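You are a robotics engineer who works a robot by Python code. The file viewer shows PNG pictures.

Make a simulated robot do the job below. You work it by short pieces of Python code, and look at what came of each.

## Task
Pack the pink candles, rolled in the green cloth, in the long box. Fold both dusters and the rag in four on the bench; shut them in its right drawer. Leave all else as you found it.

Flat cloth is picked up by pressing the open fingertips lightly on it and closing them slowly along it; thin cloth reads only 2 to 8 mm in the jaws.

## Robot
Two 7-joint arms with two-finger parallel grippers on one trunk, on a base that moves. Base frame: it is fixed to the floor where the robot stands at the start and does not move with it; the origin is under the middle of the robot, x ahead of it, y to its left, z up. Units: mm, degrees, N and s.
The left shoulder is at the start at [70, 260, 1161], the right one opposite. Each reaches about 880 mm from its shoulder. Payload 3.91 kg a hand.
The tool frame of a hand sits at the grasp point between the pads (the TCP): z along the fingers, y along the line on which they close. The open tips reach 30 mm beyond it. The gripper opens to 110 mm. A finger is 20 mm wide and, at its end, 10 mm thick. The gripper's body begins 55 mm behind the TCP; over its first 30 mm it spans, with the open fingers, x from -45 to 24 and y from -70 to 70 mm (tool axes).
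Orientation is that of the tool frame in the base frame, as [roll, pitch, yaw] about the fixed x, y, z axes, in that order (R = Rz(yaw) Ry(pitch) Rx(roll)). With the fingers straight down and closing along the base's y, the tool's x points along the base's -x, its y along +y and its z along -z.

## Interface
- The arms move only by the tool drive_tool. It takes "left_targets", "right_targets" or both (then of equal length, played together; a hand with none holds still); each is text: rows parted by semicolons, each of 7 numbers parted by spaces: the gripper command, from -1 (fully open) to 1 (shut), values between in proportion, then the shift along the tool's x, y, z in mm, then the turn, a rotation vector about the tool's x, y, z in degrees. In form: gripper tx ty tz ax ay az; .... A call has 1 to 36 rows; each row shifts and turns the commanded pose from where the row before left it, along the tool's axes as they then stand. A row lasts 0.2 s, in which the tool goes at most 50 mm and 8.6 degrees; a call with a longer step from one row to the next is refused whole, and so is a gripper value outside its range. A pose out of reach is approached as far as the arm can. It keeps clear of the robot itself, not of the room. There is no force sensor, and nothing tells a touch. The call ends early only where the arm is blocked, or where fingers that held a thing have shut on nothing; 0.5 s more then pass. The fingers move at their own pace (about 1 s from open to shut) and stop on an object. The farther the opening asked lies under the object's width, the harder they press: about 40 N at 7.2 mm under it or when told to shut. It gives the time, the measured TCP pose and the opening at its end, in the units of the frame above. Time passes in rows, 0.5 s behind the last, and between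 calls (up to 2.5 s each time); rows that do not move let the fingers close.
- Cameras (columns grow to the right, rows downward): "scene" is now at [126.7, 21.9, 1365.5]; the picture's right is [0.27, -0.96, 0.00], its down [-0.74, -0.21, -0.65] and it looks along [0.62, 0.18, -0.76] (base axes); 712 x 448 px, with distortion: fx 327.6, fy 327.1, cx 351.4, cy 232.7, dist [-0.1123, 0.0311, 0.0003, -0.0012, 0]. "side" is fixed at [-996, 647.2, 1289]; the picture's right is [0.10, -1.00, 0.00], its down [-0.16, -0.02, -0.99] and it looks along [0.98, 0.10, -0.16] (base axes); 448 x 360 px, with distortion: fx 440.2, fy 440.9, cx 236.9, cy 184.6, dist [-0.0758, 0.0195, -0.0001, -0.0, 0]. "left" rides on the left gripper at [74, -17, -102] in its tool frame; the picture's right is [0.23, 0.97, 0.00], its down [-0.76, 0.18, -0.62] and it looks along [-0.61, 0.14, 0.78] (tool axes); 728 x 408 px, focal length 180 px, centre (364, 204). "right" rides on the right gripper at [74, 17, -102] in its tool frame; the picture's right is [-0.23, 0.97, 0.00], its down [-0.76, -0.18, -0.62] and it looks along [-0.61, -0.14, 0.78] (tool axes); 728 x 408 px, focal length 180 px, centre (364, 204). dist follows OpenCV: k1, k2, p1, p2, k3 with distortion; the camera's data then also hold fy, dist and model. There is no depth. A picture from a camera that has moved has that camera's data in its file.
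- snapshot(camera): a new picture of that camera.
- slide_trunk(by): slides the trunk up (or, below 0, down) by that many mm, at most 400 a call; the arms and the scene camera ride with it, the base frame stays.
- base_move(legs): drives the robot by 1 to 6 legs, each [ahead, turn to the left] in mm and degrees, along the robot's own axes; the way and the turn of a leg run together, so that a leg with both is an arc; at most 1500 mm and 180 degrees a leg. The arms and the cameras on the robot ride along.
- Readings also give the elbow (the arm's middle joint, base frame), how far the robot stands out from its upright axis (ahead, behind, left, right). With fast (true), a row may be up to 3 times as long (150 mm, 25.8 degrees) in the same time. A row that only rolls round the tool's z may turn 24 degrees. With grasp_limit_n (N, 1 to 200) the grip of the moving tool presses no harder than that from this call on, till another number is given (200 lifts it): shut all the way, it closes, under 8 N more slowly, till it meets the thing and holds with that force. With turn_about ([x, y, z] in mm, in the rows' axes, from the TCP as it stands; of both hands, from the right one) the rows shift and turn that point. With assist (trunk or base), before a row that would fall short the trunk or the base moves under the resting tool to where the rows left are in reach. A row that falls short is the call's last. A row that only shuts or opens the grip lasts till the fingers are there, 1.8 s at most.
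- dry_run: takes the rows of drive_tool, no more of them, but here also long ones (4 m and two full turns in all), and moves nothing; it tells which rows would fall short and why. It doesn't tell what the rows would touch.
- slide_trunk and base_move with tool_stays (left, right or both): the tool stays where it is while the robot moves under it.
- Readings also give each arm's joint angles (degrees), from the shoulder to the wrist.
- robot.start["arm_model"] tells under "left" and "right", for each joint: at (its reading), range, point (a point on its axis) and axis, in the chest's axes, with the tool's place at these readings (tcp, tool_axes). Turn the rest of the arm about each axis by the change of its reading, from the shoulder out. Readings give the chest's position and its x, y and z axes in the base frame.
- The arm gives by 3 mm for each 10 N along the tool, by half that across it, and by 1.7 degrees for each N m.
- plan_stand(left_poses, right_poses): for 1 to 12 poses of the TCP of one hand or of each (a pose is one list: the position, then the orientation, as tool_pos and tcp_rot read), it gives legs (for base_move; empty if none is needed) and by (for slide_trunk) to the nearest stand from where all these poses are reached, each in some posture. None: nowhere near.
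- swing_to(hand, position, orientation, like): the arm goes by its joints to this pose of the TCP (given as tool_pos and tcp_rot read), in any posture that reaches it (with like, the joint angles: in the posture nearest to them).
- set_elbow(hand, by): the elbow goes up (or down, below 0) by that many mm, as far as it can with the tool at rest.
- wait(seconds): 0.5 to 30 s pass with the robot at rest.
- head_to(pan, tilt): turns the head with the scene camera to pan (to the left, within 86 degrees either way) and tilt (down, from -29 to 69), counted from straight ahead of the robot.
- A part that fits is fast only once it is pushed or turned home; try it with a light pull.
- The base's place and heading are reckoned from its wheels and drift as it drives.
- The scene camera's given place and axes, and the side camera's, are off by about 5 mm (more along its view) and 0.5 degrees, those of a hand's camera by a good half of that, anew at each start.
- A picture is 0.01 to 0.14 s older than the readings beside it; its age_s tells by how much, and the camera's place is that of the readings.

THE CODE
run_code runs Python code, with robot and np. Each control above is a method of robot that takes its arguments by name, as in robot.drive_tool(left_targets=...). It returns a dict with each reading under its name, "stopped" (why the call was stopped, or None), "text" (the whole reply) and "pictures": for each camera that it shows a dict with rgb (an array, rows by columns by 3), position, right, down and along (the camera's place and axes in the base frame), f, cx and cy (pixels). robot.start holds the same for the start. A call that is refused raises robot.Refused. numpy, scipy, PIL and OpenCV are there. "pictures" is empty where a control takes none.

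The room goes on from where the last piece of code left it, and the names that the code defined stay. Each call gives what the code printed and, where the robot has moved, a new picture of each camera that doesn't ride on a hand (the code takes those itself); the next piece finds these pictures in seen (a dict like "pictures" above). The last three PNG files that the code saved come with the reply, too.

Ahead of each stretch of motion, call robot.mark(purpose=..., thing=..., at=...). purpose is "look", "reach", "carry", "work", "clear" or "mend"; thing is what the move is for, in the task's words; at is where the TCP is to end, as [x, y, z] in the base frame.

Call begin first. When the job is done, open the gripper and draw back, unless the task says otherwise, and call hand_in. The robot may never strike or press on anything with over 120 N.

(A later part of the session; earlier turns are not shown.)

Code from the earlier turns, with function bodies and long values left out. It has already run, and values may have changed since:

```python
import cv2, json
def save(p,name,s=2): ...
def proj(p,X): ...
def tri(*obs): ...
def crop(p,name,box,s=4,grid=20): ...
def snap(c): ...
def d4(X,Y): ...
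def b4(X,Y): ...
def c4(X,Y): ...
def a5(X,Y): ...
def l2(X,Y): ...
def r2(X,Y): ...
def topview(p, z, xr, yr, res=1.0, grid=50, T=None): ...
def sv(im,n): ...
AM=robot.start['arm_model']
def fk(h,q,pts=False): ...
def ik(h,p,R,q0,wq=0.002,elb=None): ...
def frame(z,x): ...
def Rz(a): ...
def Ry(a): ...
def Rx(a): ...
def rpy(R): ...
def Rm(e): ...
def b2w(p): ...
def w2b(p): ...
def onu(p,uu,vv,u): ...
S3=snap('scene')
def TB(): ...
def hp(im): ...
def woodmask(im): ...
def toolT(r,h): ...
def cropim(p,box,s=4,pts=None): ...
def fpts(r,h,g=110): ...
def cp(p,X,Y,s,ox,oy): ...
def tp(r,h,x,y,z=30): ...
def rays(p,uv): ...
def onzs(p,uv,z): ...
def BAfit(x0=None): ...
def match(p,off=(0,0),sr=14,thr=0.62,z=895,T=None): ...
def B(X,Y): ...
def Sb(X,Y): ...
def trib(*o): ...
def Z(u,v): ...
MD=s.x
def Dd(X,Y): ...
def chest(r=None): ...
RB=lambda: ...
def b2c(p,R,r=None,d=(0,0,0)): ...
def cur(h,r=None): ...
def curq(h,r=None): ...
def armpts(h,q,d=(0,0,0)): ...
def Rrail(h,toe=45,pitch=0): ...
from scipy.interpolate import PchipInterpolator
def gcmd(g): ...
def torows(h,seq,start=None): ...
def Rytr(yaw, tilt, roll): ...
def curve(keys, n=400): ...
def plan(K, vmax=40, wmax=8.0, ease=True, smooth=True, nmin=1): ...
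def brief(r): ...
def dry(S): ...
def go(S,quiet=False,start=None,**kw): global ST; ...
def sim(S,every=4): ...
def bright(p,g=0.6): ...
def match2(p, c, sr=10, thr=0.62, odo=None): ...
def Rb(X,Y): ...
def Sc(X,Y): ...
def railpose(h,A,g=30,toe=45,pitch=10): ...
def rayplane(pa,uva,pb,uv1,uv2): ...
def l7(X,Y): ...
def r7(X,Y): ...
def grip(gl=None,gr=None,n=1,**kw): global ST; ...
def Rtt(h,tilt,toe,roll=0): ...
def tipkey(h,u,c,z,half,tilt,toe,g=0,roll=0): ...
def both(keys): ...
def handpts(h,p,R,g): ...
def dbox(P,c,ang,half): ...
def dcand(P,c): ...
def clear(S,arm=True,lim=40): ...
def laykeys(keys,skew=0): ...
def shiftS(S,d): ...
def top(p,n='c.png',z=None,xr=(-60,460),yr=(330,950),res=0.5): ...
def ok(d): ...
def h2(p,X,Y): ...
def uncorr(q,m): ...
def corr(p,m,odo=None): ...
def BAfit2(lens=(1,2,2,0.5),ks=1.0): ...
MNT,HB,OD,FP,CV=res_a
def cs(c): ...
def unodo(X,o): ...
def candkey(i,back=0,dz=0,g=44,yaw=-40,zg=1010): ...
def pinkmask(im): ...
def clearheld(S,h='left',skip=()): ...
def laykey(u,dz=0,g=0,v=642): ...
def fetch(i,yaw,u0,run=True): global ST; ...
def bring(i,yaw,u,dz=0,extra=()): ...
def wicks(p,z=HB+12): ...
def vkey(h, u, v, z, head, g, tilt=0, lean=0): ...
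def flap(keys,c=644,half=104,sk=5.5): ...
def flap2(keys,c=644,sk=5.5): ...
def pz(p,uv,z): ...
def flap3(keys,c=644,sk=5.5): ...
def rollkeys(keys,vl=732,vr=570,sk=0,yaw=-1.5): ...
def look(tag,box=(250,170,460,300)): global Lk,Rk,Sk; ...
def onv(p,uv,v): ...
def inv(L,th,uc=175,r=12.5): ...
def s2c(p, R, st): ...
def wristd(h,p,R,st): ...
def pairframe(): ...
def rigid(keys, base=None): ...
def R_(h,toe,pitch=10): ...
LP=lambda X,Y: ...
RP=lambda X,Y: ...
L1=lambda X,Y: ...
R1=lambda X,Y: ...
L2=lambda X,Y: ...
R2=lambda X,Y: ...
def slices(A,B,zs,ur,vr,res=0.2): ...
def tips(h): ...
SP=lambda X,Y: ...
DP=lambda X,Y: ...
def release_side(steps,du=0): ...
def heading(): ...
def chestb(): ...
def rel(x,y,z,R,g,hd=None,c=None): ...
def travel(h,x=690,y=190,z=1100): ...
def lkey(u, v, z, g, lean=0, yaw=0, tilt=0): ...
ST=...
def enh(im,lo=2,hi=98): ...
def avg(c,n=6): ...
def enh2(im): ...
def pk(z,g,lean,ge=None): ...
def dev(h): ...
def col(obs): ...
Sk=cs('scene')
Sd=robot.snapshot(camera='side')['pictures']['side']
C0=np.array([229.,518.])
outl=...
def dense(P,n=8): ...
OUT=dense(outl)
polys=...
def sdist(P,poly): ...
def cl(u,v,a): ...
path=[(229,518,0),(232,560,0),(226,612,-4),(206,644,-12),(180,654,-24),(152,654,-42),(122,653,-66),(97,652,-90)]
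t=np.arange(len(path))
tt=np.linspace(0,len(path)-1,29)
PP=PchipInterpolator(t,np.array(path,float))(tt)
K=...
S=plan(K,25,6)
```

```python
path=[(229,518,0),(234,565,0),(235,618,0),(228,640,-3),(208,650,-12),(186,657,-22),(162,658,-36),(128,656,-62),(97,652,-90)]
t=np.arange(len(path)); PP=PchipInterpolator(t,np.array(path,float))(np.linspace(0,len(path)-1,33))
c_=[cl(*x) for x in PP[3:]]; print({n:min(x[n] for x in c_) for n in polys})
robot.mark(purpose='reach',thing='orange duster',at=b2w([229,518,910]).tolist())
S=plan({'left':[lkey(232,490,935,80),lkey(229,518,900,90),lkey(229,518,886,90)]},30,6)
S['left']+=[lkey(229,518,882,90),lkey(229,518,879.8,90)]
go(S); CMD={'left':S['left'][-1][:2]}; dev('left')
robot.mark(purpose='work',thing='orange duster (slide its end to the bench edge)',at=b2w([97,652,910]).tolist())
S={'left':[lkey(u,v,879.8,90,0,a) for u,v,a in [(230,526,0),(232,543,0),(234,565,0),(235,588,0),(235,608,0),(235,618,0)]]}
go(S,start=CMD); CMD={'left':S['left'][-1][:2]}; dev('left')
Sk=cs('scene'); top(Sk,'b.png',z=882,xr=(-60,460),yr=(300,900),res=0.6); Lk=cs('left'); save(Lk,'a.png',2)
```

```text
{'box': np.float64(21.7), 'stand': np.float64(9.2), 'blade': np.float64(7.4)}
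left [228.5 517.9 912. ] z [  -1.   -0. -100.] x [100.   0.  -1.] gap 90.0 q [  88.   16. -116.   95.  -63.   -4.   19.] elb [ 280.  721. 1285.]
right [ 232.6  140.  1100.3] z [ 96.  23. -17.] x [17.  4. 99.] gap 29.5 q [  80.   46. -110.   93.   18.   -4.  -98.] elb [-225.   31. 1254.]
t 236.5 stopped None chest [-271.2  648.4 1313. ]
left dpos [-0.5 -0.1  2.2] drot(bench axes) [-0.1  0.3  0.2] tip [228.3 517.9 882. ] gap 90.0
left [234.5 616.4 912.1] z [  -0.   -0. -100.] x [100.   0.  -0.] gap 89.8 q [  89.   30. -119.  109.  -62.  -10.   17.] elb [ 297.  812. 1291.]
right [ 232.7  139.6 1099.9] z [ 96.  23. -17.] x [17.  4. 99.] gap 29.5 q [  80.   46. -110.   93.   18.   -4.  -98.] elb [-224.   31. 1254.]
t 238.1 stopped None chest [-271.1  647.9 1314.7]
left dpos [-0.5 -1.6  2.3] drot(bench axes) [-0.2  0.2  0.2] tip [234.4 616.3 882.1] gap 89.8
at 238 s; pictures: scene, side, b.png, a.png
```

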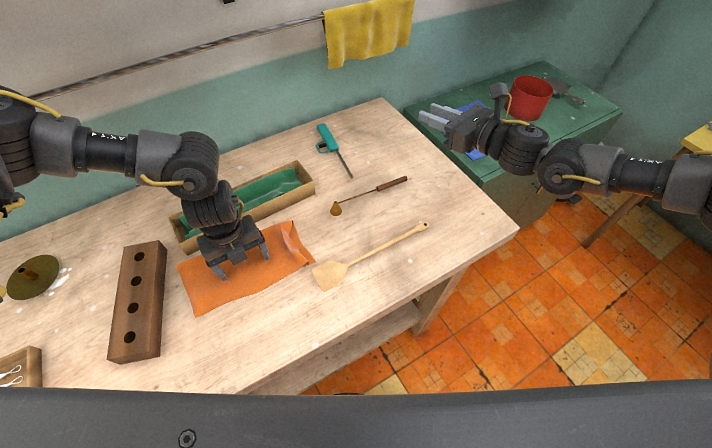

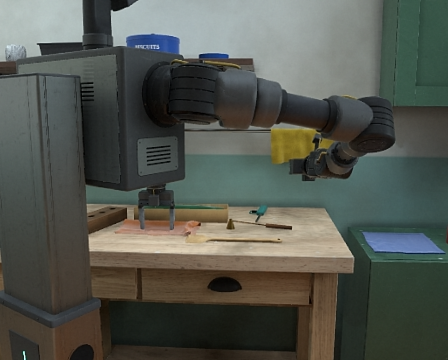

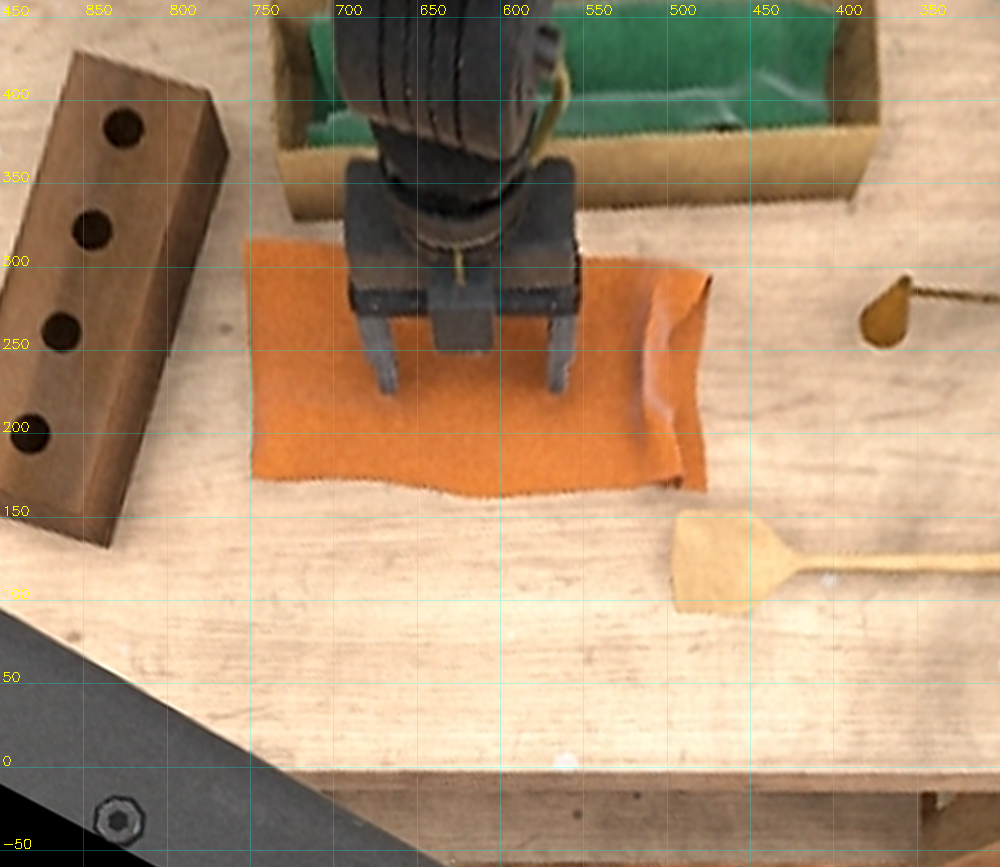

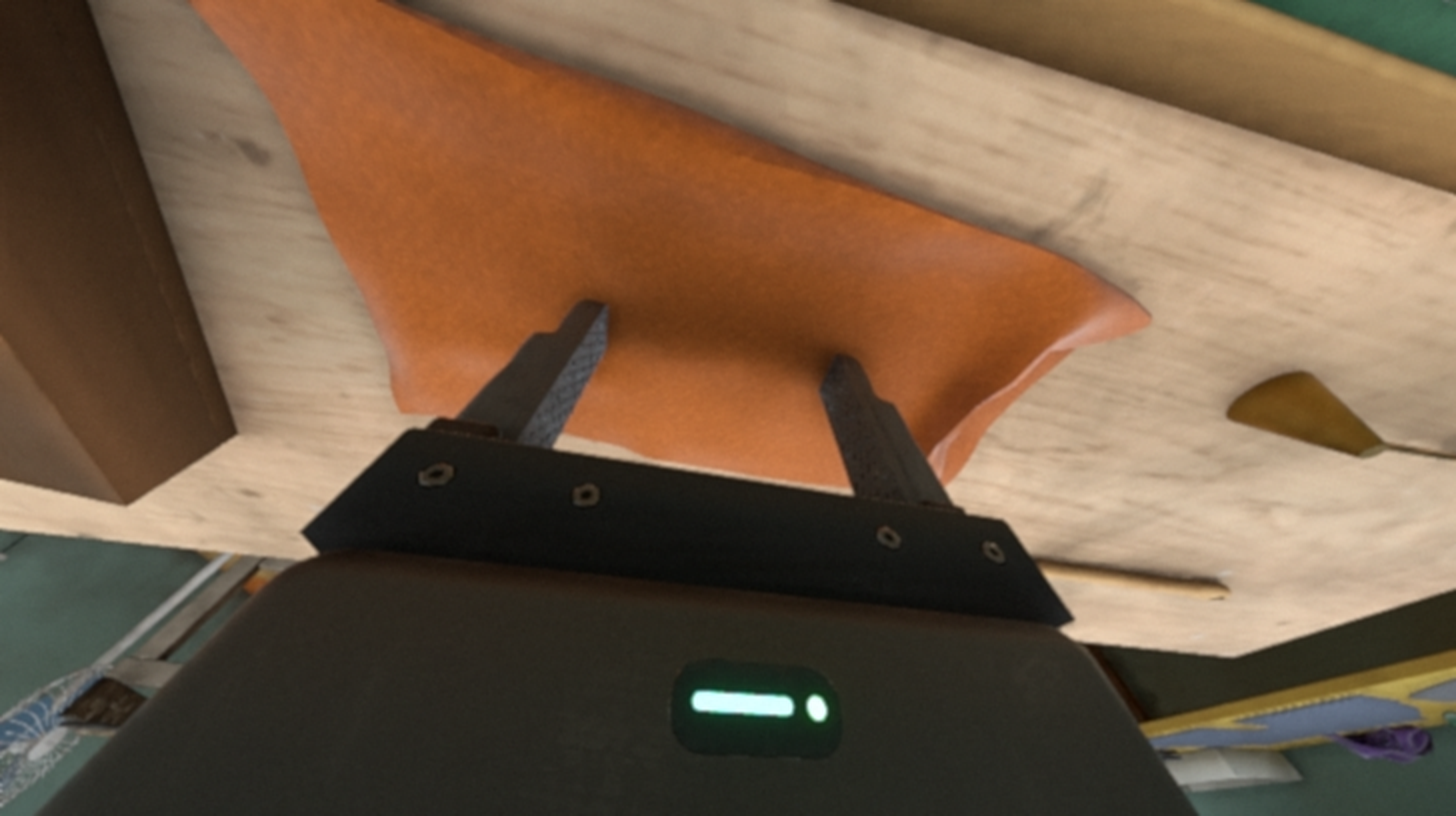

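```python
path=[(235,618,0),(228,641,-3),(208,650,-12),(186,658,-22),(162,660,-36),(126,660,-62),(88,660,-90)]
t=np.arange(len(path)); PP=PchipInterpolator(t,np.array(path,float))(np.linspace(0,len(path)-1,33))
c_=[cl(*x) for x in PP[1:]]; print({n:min(x[n] for x in c_) for n in polys})
S=plan({'left':[lkey(u,v,879.8,90,0,a) for u,v,a in path[1:]]},18,6.5)
S={'left':[(np.array([p[0],p[1],909.8]),R,g) for p,R,g in S['left']]}
d=dry(S)
if ok(d['text']):
    go(S,start=CMD); CMD={'left':S['left'][-1][:2]}; dev('left')
Sk=cs('scene'); top(Sk,'b.png',z=882,xr=(-100,460),yr=(400,900),res=0.6); Lk=cs('left'); Rk=cs('right'); sv(np.vstack([cropim(Lk,(0,0,728,408),2),cropim(Rk,(0,0,728,408),2)]),'a.png')
```

```text
{'box': np.float64(23.5), 'stand': np.float64(8.5), 'blade': np.float64(8.0)}
16 rows: every row is in reach
left [ 88.  659.3 912.3] z [  -1.    0. -100.] x [   0. -100.   -0.] gap 90.0 q [  87.   20. -126.  136.  -65.  -28.  -39.] elb [ 287.  749. 1273.]
right [ 232.9  139.8 1100. ] z [ 96.  23. -17.] x [17.  4. 99.] gap 29.5 q [  80.   46. -110.   93.   18.   -4.  -98.] elb [-225.   31. 1253.]
t 241.8 stopped None chest [-270.9  648.2 1312.4]
left dpos [-0.  -0.7  2.5] drot(bench axes) [0.2 0.3 0.2] tip [ 87.8 659.4 882.3] gap 90.0
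at 242 s; pictures: scene, side, b.png, a.png
```

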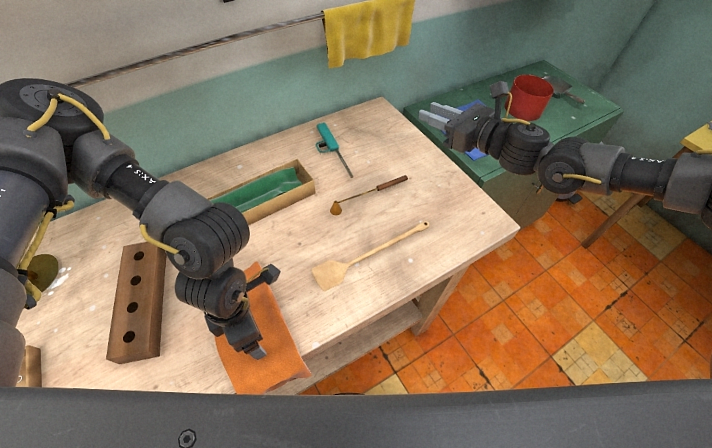

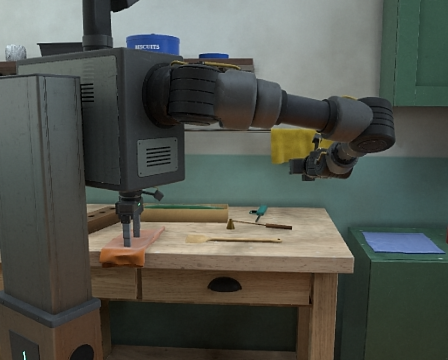

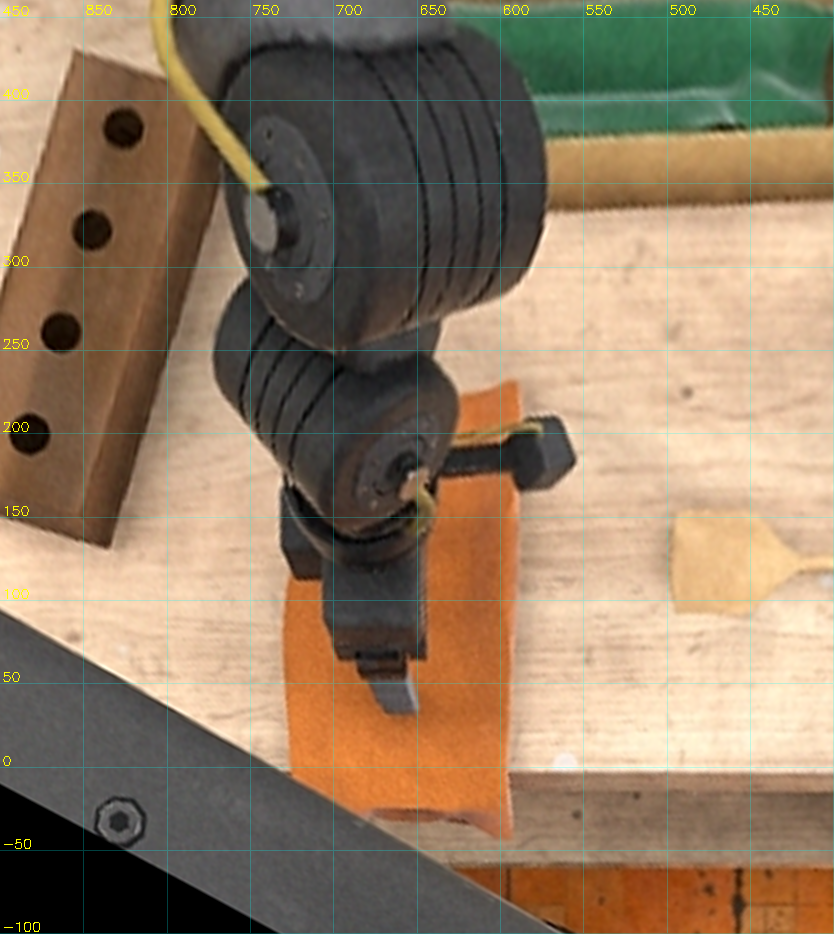

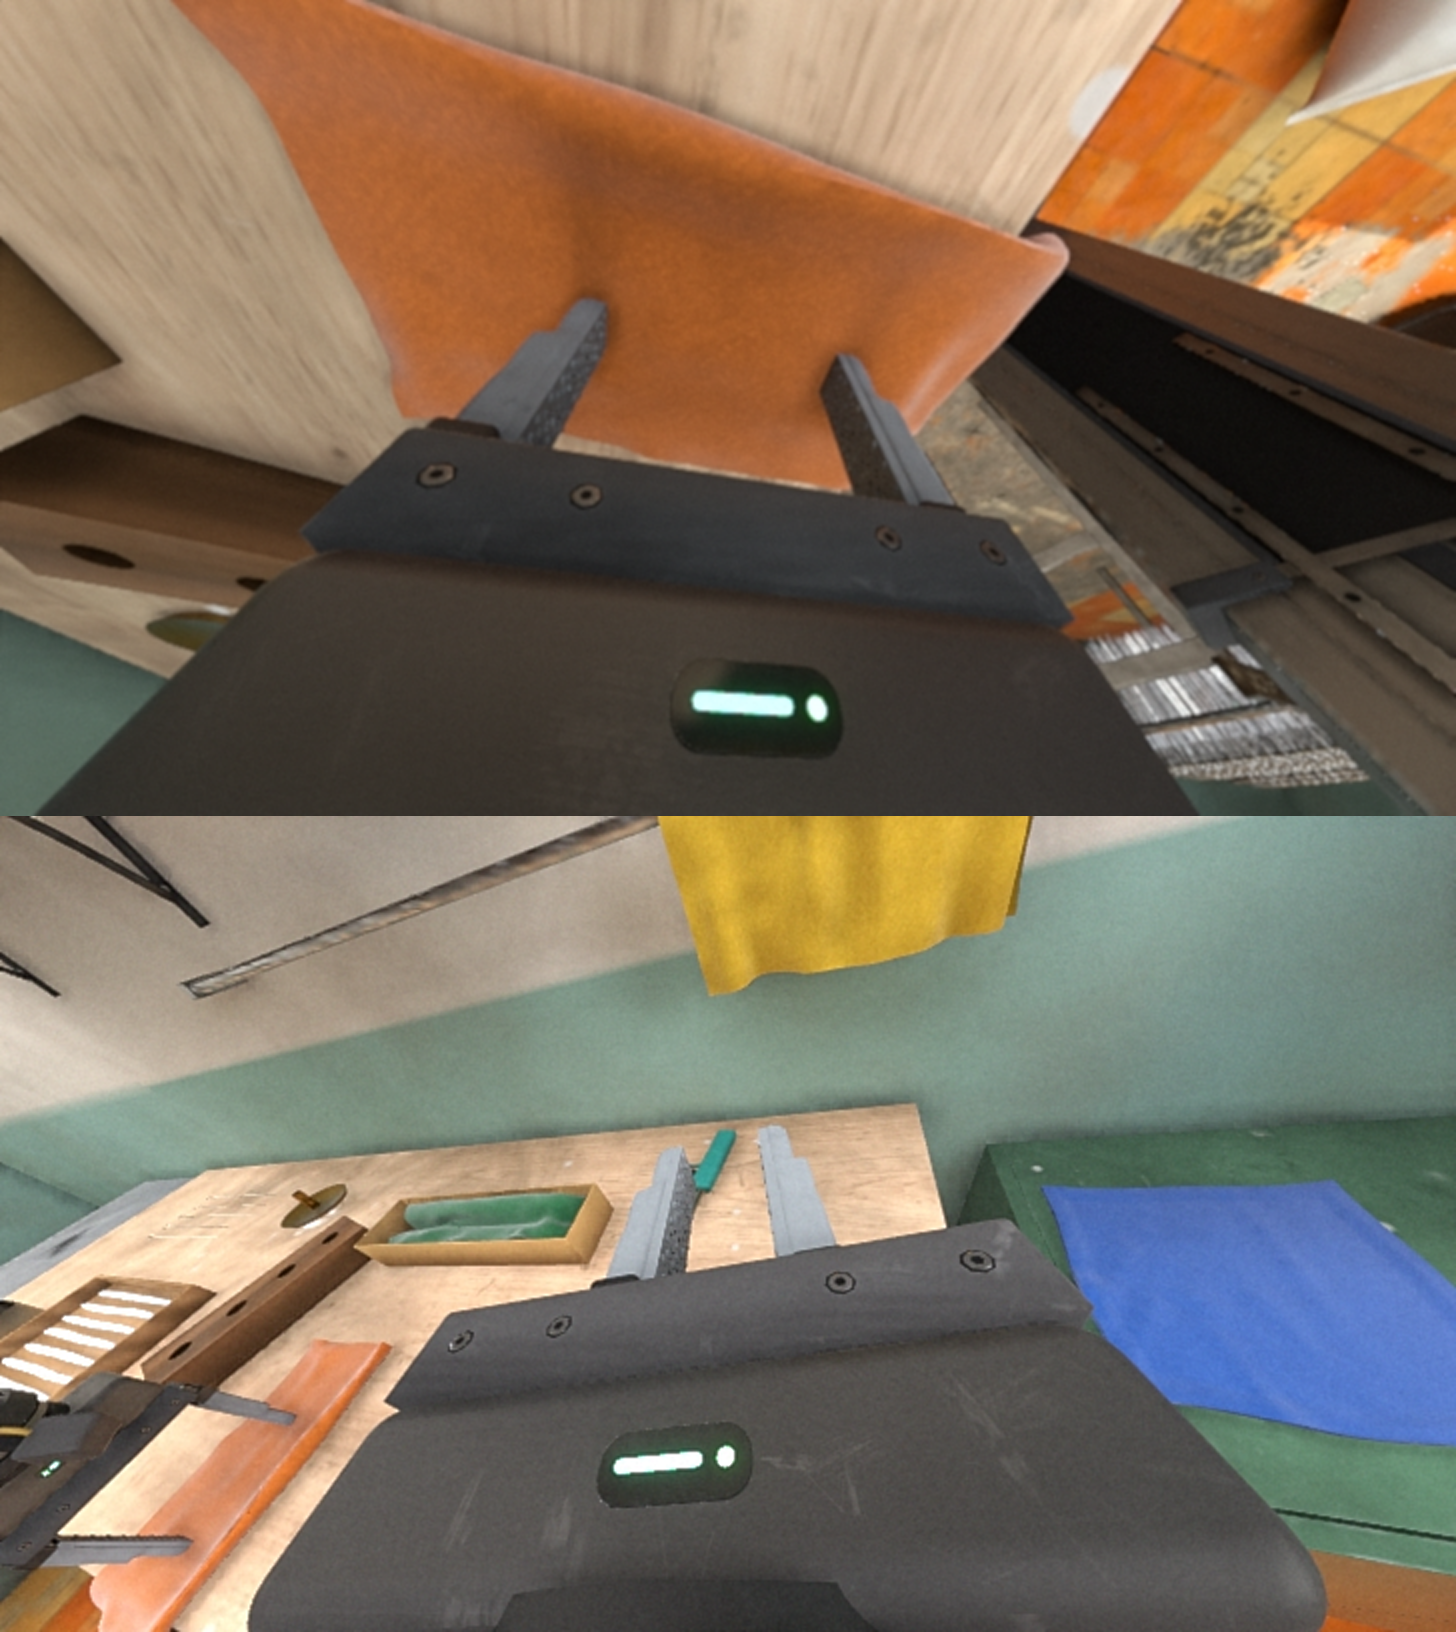

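```python
def avgraw(c,n=8):
    ps=[robot.snapshot(camera=c)['pictures'][c] for _ in range(n)]; q=dict(ps[0]); q['rgb']=np.mean([p['rgb'] for p in ps],0).round().astype(np.uint8); return q
print(MNT.keys(), MD)
Sd=avg('side',8); crop(Sd,'a.png',(80,205,280,315),7,10)
Sk=avg('scene',6); crop(Sk,'b.png',(200,320,330,410),9,10)
for P in [(0,660,880),(0,660,835),(0,0,880),(0,0,835),(0,595,880),(0,725,880)]: print(P,proj(Sd,b2w(P)).round(1),proj(Sk,b2w(P)).round(1))
print(w2b(Sd['position']))
```

```text
dict_keys(['scene', 'left', 'right']) [ 6.6  4.7 -4.5  0.6  0.1  0.3]
(0, 660, 880) [[122.7 249.8]] [[268.4 372.8]]
(0, 660, 835) [[123.4 264.6]] [[273.3 377. ]]
(0, 0, 880) [[354.  255.5]] [[520.9 225.2]]
(0, 0, 835) [[353.1 270.7]] [[513.4 235.3]]
(0, 595, 880) [[144.7 250.5]] [[299.9 355.2]]
(0, 725, 880) [[101.  249.2]] [[235.7 390.7]]
[-1191.2   259.7  1285.1]
at 242 s; pictures: a.png, b.png
```

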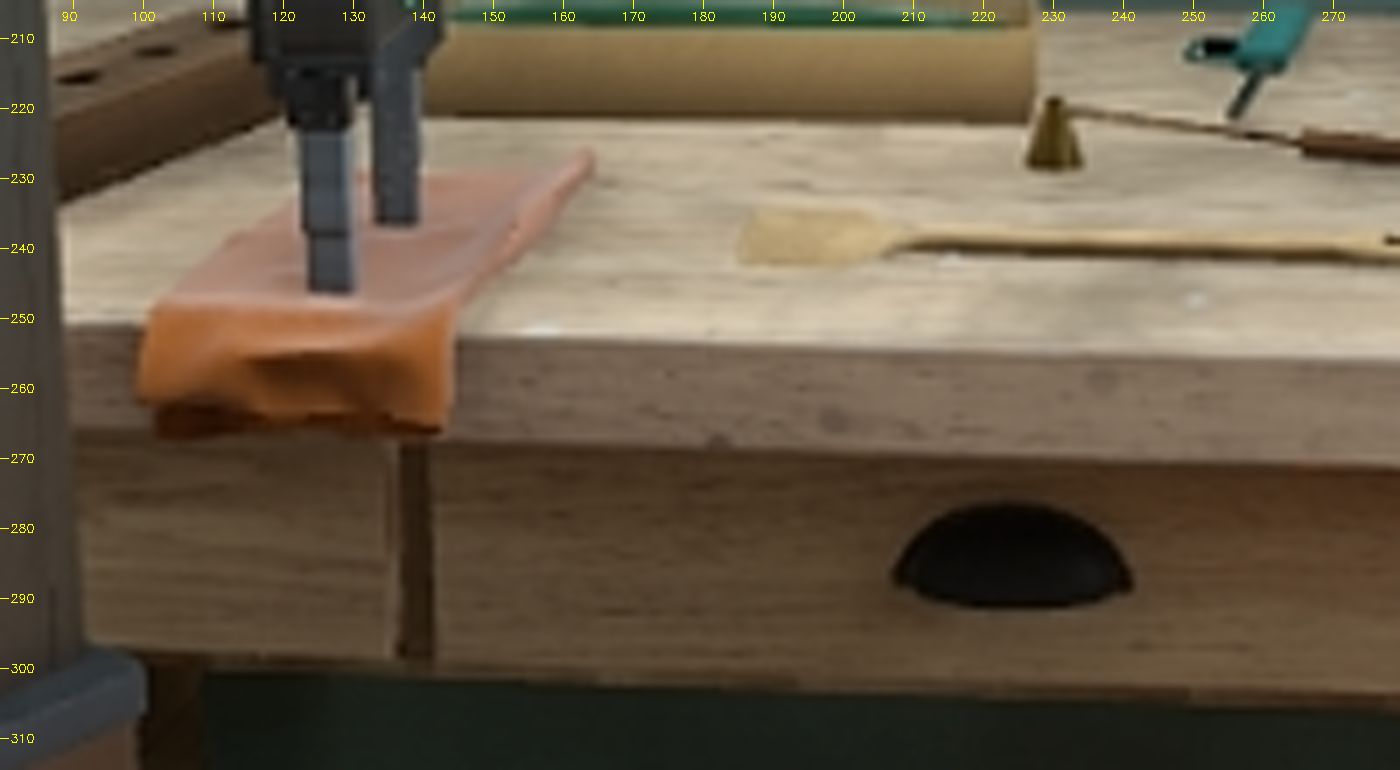

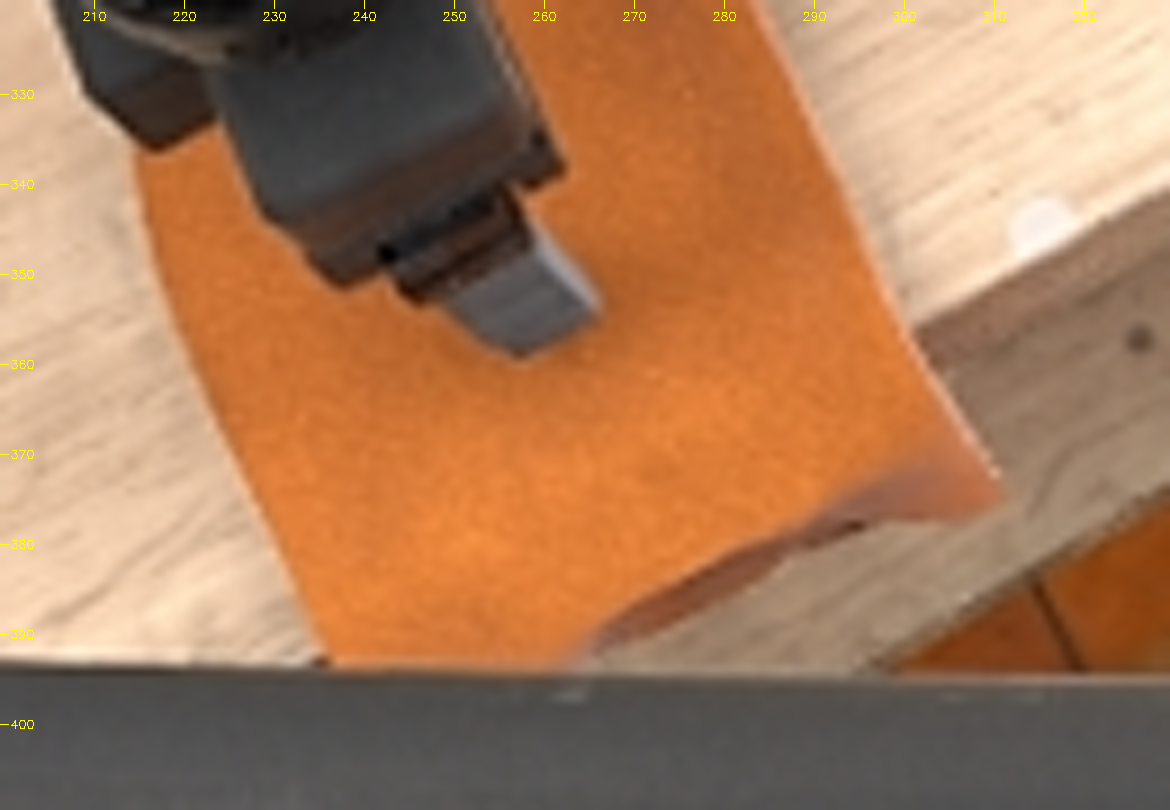

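```python
Lk=avg('left',4); Rk=avg('right',4)
a=topview(bright(Lk),0,(-1600,300),(-600,2000),3,200,TB()); b=topview(bright(Rk),0,(-1600,300),(-600,2000),3,200,TB())
sv(np.hstack([a,b]),'a.png'); sv(cropim(bright(Lk),(420,100,728,408),4),'b.png')
pics=[k for k,v in globals().items() if isinstance(v,dict) and 'rgb' in v and 'along' in v]
for k in pics:
    p=globals()[k]; print(k,p['rgb'].shape[:2],w2b(p['position']).round(),(RB().T@np.array(p['along'])).round(2),end=' | ')
```

```text
p (408, 728) [ 309.  425. 1087.] [-0.6 -0.1 -0.8] | S0 (448, 712) [ -91. -405. 1366.] [ 0.6  0.1 -0.8] | D0 (360, 448) [-1186.   267.  1289.] [ 1.   0.1 -0.2] | L0 (408, 728) [ 202. -109. 1046.] [ 0.6  0.1 -0.8] | S3 (448, 712) [-262. -301. 1512.] [-0.2  0.6 -0.8] | D1 (360, 448) [-1186.   267.  1289.] [ 1.   0.1 -0.2] | S4 (448, 712) [-178.  653. 1529.] [ 0.8  0.  -0.6] | L4 (408, 728) [  87.  987. 1196.] [ 0.6  0.1 -0.8] | R4 (408, 728) [  -8.  612. 1374.] [ 0.6 -0.1 -0.8] | c4v (448, 712) [-186.  649. 1533.] [ 0.8 -0.  -0.7] | c1v (448, 712) [-124. -361. 1398.] [ 0.5  0.7 -0.5] | Sa (448, 712) [-171.  587. 1516.] [ 0.5 -0.3 -0.8] | cD (360, 448) [-1191.   260.  1285.] [ 1.   0.1 -0.2] | S5 (448, 712) [-129.  655. 1529.] [ 0.8  0.  -0.7] | L5 (408, 728) [ 135.  988. 1194.] [ 0.6  0.1 -0.8] | R5 (408, 728) [  42.  614. 1373.] [ 0.6 -0.1 -0.8] | S6 (448, 712) [-134.  653. 1529.] [ 0.8  0.  -0.6] | L6 (408, 728) [ 415. 1022. 1192.] [ 0.4 -0.6 -0.7] | R6 (408, 728) [ 416.  465. 1192.] [ 0.4  0.6 -0.7] | La (408, 728) [ 308.  446. 1077.] [-0.6 -0.1 -0.8] | L7 (408, 728) [ 479.  977. 1177.] [ 0.4 -0.6 -0.7] | R7 (408, 728) [ 473.  509. 1166.] [ 0.4  0.6 -0.7] | S7 (448, 712) [-141.  649. 1534.] [ 0.8  0.  -0.7] | L8 (408, 728) [ 480.  944. 1176.] [ 0.4 -0.6 -0.7] | R8 (408, 728) [ 480.  543. 1165.]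 [ 0.4  0.6 -0.7] | L9 (408, 728) [ 480.  945. 1176.] [ 0.4 -0.6 -0.7] | R9 (408, 728) [ 481.  543. 1165.] [ 0.4  0.6 -0.7] | S10 (448, 712) [-141.  649. 1534.] [ 0.8  0.  -0.7] | S11 (448, 712) [-154.  649. 1514.] [ 0.6 -0.  -0.8] | L11 (408, 728) [  81.  820. 1009.] [-0.5 -0.5 -0.7] | R11 (408, 728) [  68.  459. 1014.] [-0.5  0.5 -0.7] | S12 (448, 712) [-220.  648. 1513.] [ 0.6 -0.  -0.8] | L12 (408, 728) [ 316.  764. 1347.] [-0.1 -0.2 -1. ] | R12 (408, 728) [ 305.  473. 1351.] [-0.1  0.2 -1. ] | D12 (360, 448) [-1191.   260.  1285.] [ 1.   0.1 -0.2] | S13 (448, 712) [-219.  648. 1513.] [ 0.6 -0.  -0.8] | L13 (408, 728) [  59.  820. 1017.] [-0.4 -0.5 -0.8] | R13 (408, 728) [  52.  459. 1020.] [-0.4  0.5 -0.8] | S14 (448, 712) [-220.  648. 1514.] [ 0.6 -0.  -0.8] | L14 (408, 728) [  63.  978. 1080.] [ 0.5 -0.6 -0.6] | L15 (408, 728) [  95.  952. 1081.] [ 0.5 -0.6 -0.6] | S16 (448, 712) [-220.  649. 1514.] [ 0.6 -0.  -0.8] | R16 (408, 728) [ 177.  316. 1082.] [-0.6  0.5 -0.7] | R17 (408, 728) [ 177.  316. 1082.] [-0.6  0.5 -0.7] | L17 (408, 728) [ 171.  570. 1010.] [-0.1  0.6 -0.8] | S18 (448, 712) [-220.  649. 1514.] [ 0.6 -0.  -0.8] | S19 (448, 712) [-220.  649. 1514.] [ 0.6 -0.  -0.8] | S20 (448, 712) [-220.  649. 1513.] [ 0.6 -0.  -0.8] | S21 (448, 712) [-220.  648. 1514.] [ 0.6 -0.  -0.8] | L22 (408, 728) [  84.  778. 1023.] [-0.6 -0.1 -0.8] | R22 (408, 728) [  73.  507. 1028.] [-0.6  0.2 -0.8] | S22 (448, 712) [-219.  648. 1514.] [ 0.6 -0.  -0.8] | L23 (408, 728) [  83.  774. 1009.] [-0.6 -0.1 -0.8] | R23 (408, 728) [  72.  509. 1015.] [-0.6  0.2 -0.8] | L24 (408, 728) [  83.  760. 1009.] [-0.6 -0.1 -0.8] | R24 (408, 728) [  72.  522. 1015.] [-0.6  0.2 -0.8] | L25 (408, 728) [ 155.  751. 1031.] [ 0.6 -0.1 -0.8] | R25 (408, 728) [ 142.  540. 1036.] [ 0.6  0.1 -0.8]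 | S25 (448, 712) [-222.  649. 1510.] [ 0.6 -0.  -0.8] | L26 (408, 728) [ 173.  803. 1072.] [ 0.1 -0.6 -0.8] | R26 (408, 728) [ 156.  483. 1078.] [ 0.2  0.6 -0.8] | S26 (448, 712) [-220.  649. 1514.] [ 0.6 -0.  -0.8] | Lk (408, 728) [ 103.  588. 1010.] [-0.1  0.6 -0.8] | Rk (408, 728) [ 149.  103. 1185.] [ 0.6  0.3 -0.7] | Sk (448, 712) [-172.  587. 1515.] [ 0.5 -0.3 -0.8] | sd (360, 448) [-1191.   260.  1285.] [ 1.   0.1 -0.2] | Ra (408, 728) [ 150.  102. 1185.] [ 0.6  0.3 -0.7] | Sd (360, 448) [-1191.   260.  1285.] [ 1.   0.1 -0.2] |
at 242 s; pictures: a.png, b.png
```

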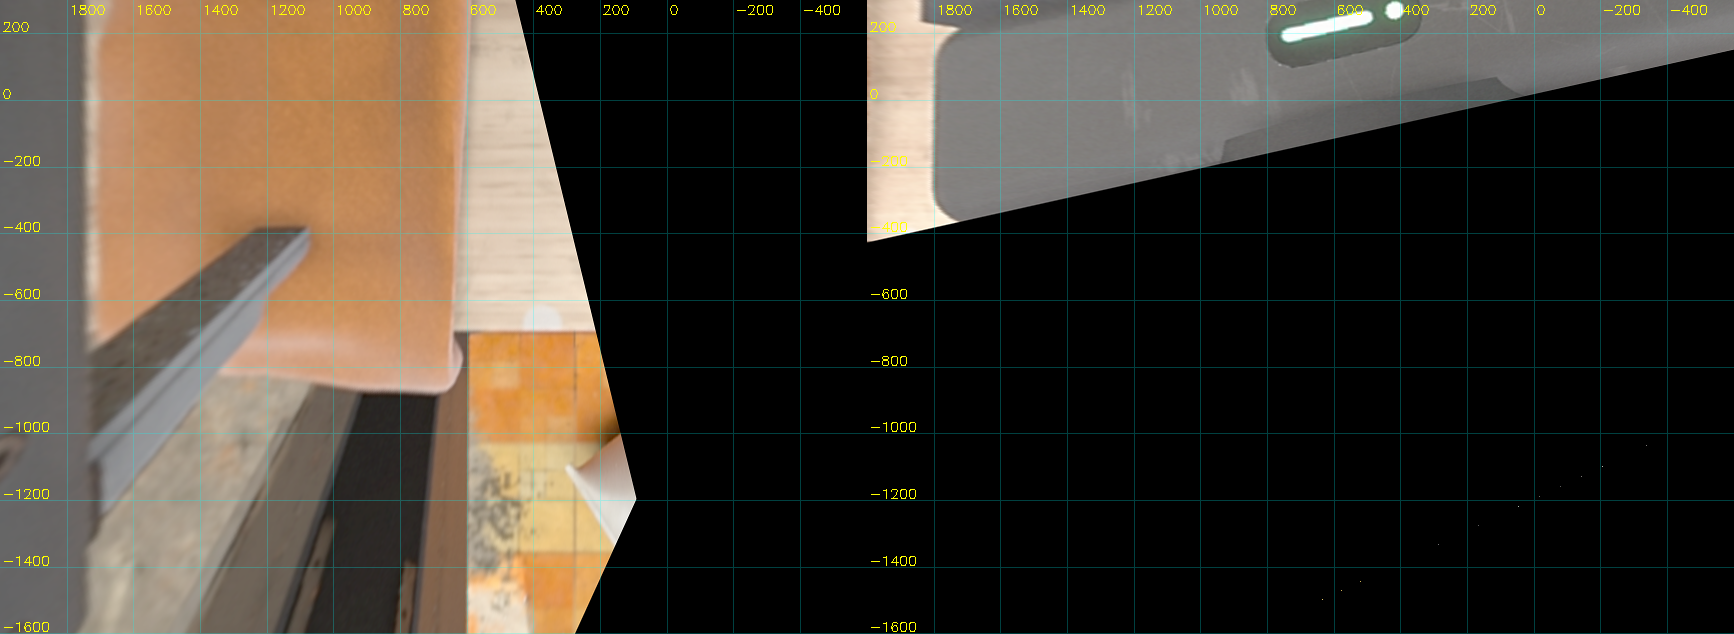

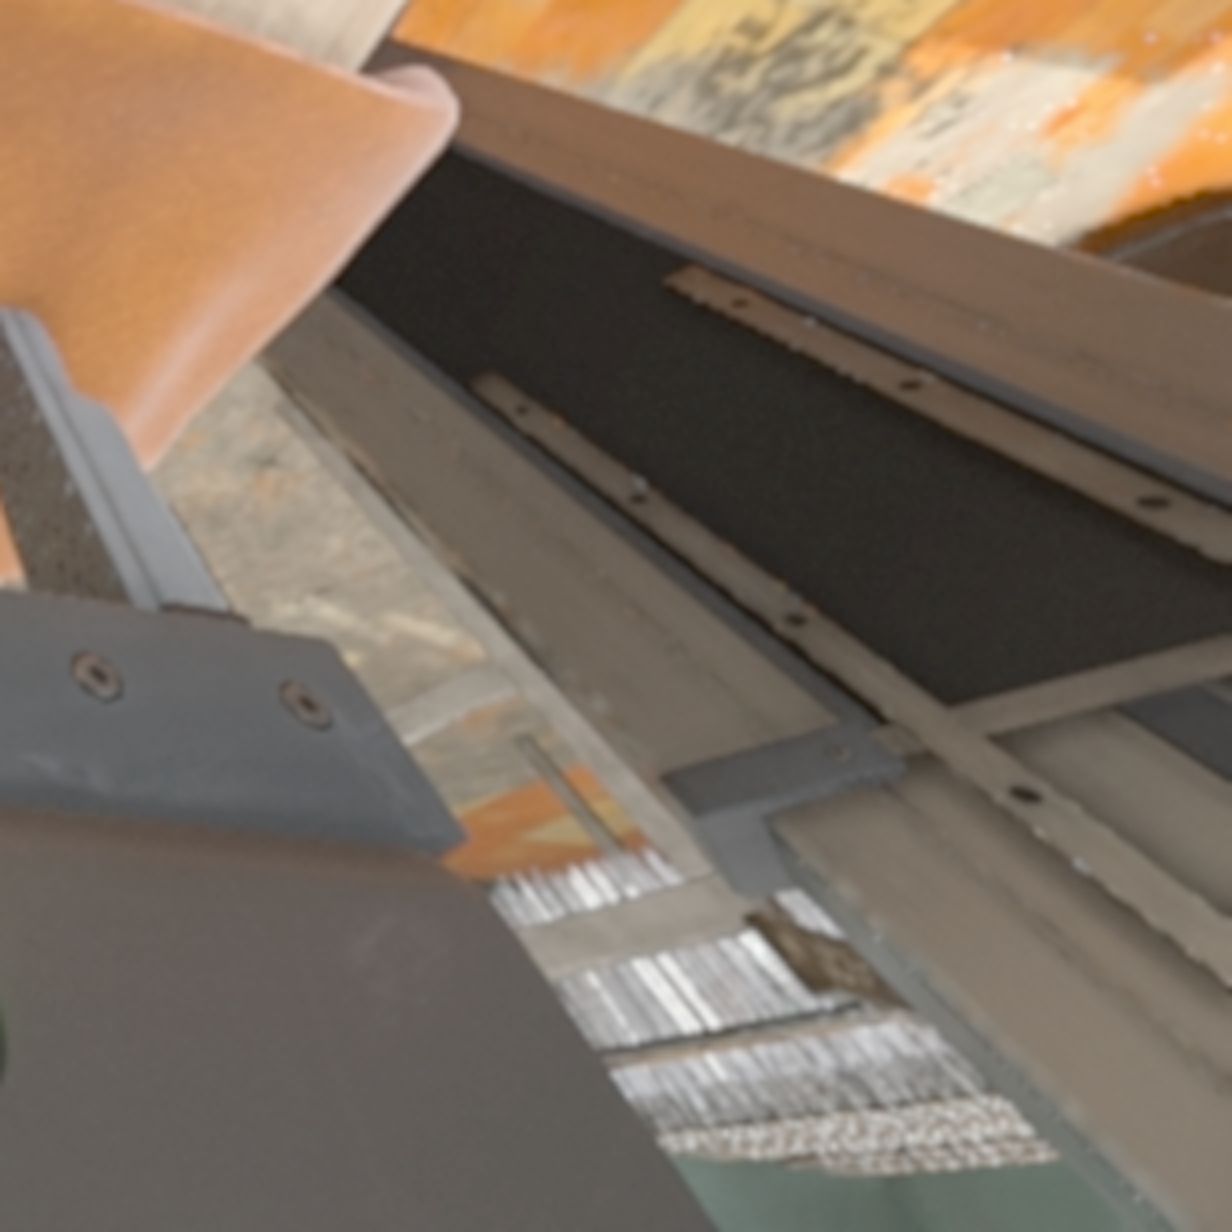

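```python
a=topview(bright(S3,0.8),0,(-1500,400),(-700,1700),2.2,200,TB()); sv(a,'a.png'); save(S3,'b.png',2)
print({k:v for k,v in ST.items() if 'stands' in k or 'out' in k or 'extent' in k}); print(ST['text'][-900:])
```

```text
{"left joints allow a turn about the tool's z of": [130.0, -210.0], 'stands out': [730.0, 280.0, 440.0, 590.0]}
time_s: 241.8
left_tool_pos: [261.0, 1092.5, 912.3]
left_tcp_rot: [179.7, 0.2, -87.4]
left_finger_gap: 90.0
left_joint angles: [86.6, 19.9, -125.8, 136.0, -64.6, -27.7, -39.2]
left_elbow: [456.0, 1190.0, 1273.0]
right_tool_pos: [427.4, 579.5, 1100.0]
right_tcp_rot: [-179.3, -80.2, 15.0]
right_finger_gap: 29.5
right_joint angles: [80.1, 46.0, -110.2, 93.0, 17.7, -4.3, -97.5]
right_elbow: [-26.0, 452.0, 1253.0]
left joints allow a turn about the tool's z of: [130.0, -210.0]
trunk travel left (down, up): [-822.0, 118.0]
robot x, y, heading: [-94.2, 1068.3, -27.7]
stands out: [730.0, 280.0, 440.0, 590.0]
chest position: [-97.1, 1066.5, 1312.4]
chest axes: [[0.8864, -0.4629, 0.0001], [0.4629, 0.8864, 0.0001], [-0.0001, -0.0001, 1.0]]
head pan, tilt: [0.0, 56.0]
at 242 s; pictures: a.png, b.png
```

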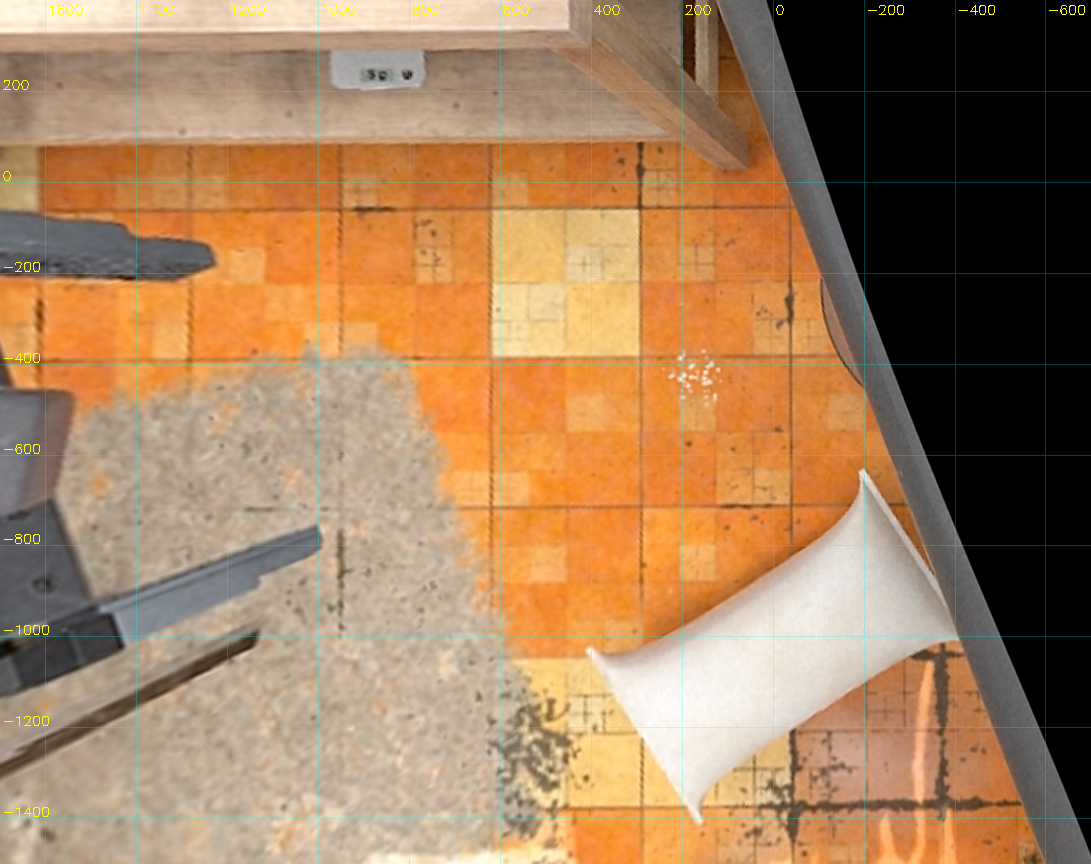

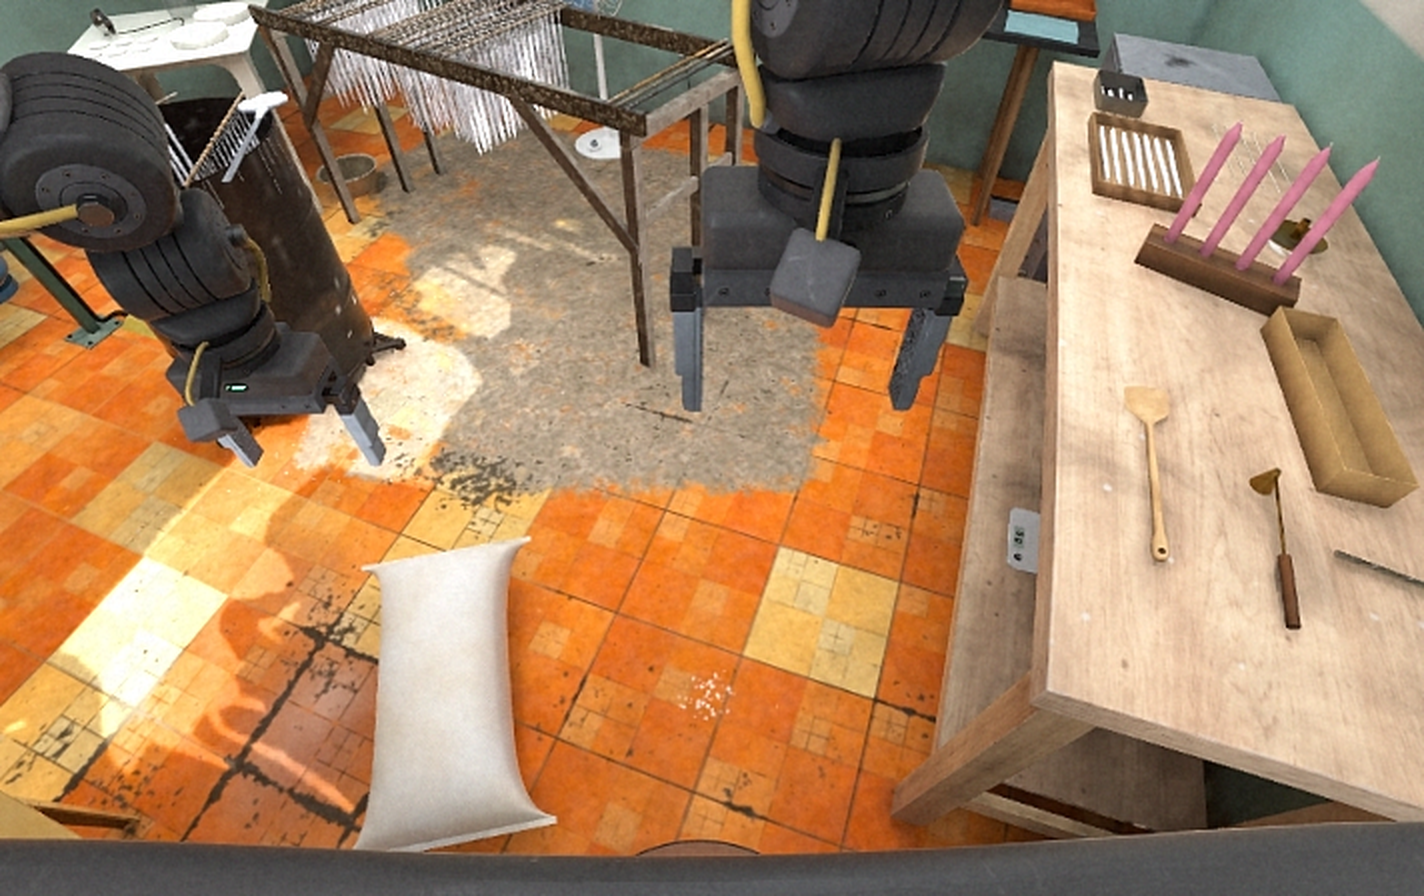

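```python
print(AM['right']['range'])
def fkey(u,v,z,g,pitch=10,yaw=0,roll=90,low=False):
    # flat hand: (u,v,z) is the middle between the tips, or with low=True the pad face of the lower finger at its tip
    R=Rytr(yaw,pitch,roll); n=R[:,1]*np.sign(R[2,1]); P=np.array([u,v,z],float)
    if low: P=P+n*g/2
    return (P-30*R[:,2],R,g)
def chain(h,keys,st,q0=None,show=True):
    q=curq(h) if q0 is None else q0; out=[]
    for p,R,g in keys:
        pc,Rc=s2c(p,R,st); q,e1,e2=ik(h,pc,Rc,q,wq=0.01); t,Rt,P,A=fk(h,q,True)
        W=[np.array(st[:3])+Rz(st[3])@x for x in P]
        out.append((q,e1,W))
        if show: print((p+30*R[:,2]).round(),'q',q.round(),'err %.1f %.1f'%(e1,e2),'elb',W[3].round(),'wr',W[5].round(),'wr_c',P[5].round())
    return out
for roll in (90,-90):
  for zt in (1312,1230):
    st=(-487,773,zt,-30); print('roll',roll,'z',zt)
    keys=[fkey(0,400,1050,40,20,15,roll/2),fkey(-50,660,890,44,12,0,roll),fkey(-3,660,877,44,10,0,roll,True),fkey(-60,660,1075,0,25,0,roll),fkey(100,660,960,0,25,0,roll),fkey(23,660,897,0,15,0,roll)]
    chain('right',keys,st)
```

```text
[[-66.0, 170.0], [-23.0, 147.0], [-147.0, 147.0], [2.0, 144.0], [-84.0, 84.0], [-115.0, 115.0], [-172.0, 172.0]]
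roll 90 z 1312
[   0.  400. 1050.] q [  76.   43. -107.  113.    8.  -27.  -57.] err 0.0 0.0 elb [-428.  165. 1232.] wr [-200.  347. 1125.] wr_c [ 462. -226. -187.]
[-50. 660. 890.] q [  23.    5. -100.   93.   65.  -30.  -76.] err 0.0 0.0 elb [-431.  441.  961.] wr [-265.  660.  936.] wr_c [ 249.   13. -376.]
[  1. 660. 899.] q [ 27.   1. -97.  86.  59. -30. -69.] err 0.0 0.0 elb [-400.  449.  972.] wr [-216.  660.  937.] wr_c [ 291.   38. -375.]
[ -60.  660. 1075.] q [   5.  -23.  -66.  127.   84.  -54. -161.] err 2.6 1.3 elb [-435.  643.  977.] wr [-261.  659. 1162.] wr_c [ 253.   14. -150.]
[100. 660. 960.] q [ 19. -16. -55.  85.  29. -45. -94.] err 0.0 0.0 elb [-376.  558.  981.] wr [ -99.  660. 1053.] wr_c [ 392.   96. -259.]
[ 23. 660. 897.] q [  8.  -6. -61.  88.  32. -23. -91.] err 0.0 0.0 elb [-467.  539.  944.] wr [-190.  660.  954.] wr_c [ 314.   51. -358.]
roll 90 z 1230
[   0.  400. 1050.] q [  89.   45. -107.  119.   -2.  -29.  -45.] err 0.0 0.0 elb [-429.  156. 1214.] wr [-200.  347. 1125.] wr_c [ 462. -226. -105.]
[-50. 660. 890.] q [ 24.   3. -96. 108.  71. -39. -93.] err 0.0 0.0 elb [-418.  445.  883.] wr [-265.  660.  936.] wr_c [ 249.   13. -294.]
[  1. 660. 899.] q [ 29.   1. -93. 101.  63. -39. -84.] err 0.0 0.0 elb [-386.  444.  898.] wr [-216.  660.  937.] wr_c [ 291.   38. -293.]
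[ -60.  660. 1075.] q [  11.  -23.  -67.  132.   84.  -56. -159.] err 22.7 11.1 elb [-402.  625.  902.] wr [-264.  646. 1114.] wr_c [ 257.    2. -116.]
[100. 660. 960.] q [ 26. -17. -58.  93.  39. -58. -99.] err 0.0 0.0 elb [-341.  548.  919.] wr [ -99.  660. 1053.] wr_c [ 392.   96. -177.]
[ 23. 660. 897.] q [ 13.  -6. -67. 101.  41. -38. -96.] err 0.0 0.0 elb [-438.  522.  870.] wr [-190.  660.  954.] wr_c [ 314.   51. -276.]
roll -90 z 1312
[   0.  400. 1050.] q [  84.   41. -120.  113.   16.  -27. -144.] err 0.0 0.0 elb [-409.  166. 1264.] wr [-200.  346. 1125.] wr_c [ 462. -226. -187.]
[-50. 660. 890.] q [  69.  -23. -143.   95.  -56. -101.  -81.] err 0.0 0.0 elb [-207.  501. 1164.] wr [-265.  660.  936.] wr_c [ 249.   13. -376.]
[  1. 660. 899.] q [  64.  -23. -134.   85.  -84. -103.  -63.] err 19.5 3.3 elb [-216.  510. 1145.] wr [-232.  665.  945.] wr_c [ 275.   34. -367.]
[ -60.  660. 1075.] q [  35.   -4.  -60.  128.  -65. -100. -169.] err 0.0 0.0 elb [-334.  445. 1013.] wr [-259.  660. 1168.] wr_c [ 254.   16. -144.]
[100. 660. 960.] q [  74.   -8. -118.   86.   -2.  -64. -160.] err 0.0 0.0 elb [-211.  407. 1195.] wr [ -99.  660. 1053.] wr_c [ 392.   96. -259.]
[ 23. 660. 897.] q [  71.  -15. -147.   87.   40.  -76. -172.] err 6.7 4.1 elb [-211.  448. 1169.] wr [-180.  665.  968.] wr_c [ 320.   61. -344.]
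roll -90 z 1230
[   0.  400. 1050.] q [  95.   43. -116.  119.    4.  -29. -133.] err 0.0 0.0 elb [-419.  159. 1240.] wr [-200.  346. 1125.] wr_c [ 462. -226. -105.]
[-50. 660. 890.] q [  80.  -17. -136.  111.  -32. -102. -109.] err 0.0 0.0 elb [-192.  454. 1144.] wr [-265.  660.  936.] wr_c [ 249.   13. -294.]
[  1. 660. 899.] q [  83.  -21. -135.  103.  -42.  -95.  -97.] err 0.0 0.0 elb [-184.  476. 1167.] wr [-216.  660.  937.] wr_c [ 291.   38. -293.]
[ -60.  660. 1075.] q [ 123.  -23. -109.  132.  -84.  -49.  -44.] err 10.4 5.0 elb [-219.  520. 1404.] wr [-245.  644. 1184.] wr_c [274.   9. -46.]
[100. 660. 960.] q [  97.  -18. -123.   93.  -38.  -59. -108.] err 0.0 0.0 elb [-182.  460. 1258.] wr [ -99.  660. 1053.] wr_c [ 392.   96. -177.]
[ 23. 660. 897.] q [  87.  -20. -136.  102.  -28.  -85. -108.] err 0.0 0.0 elb [-181.  471. 1192.] wr [-190.  660.  954.] wr_c [ 314.   51. -276.]
at 242 s; pictures: none, as the robot has not moved
```

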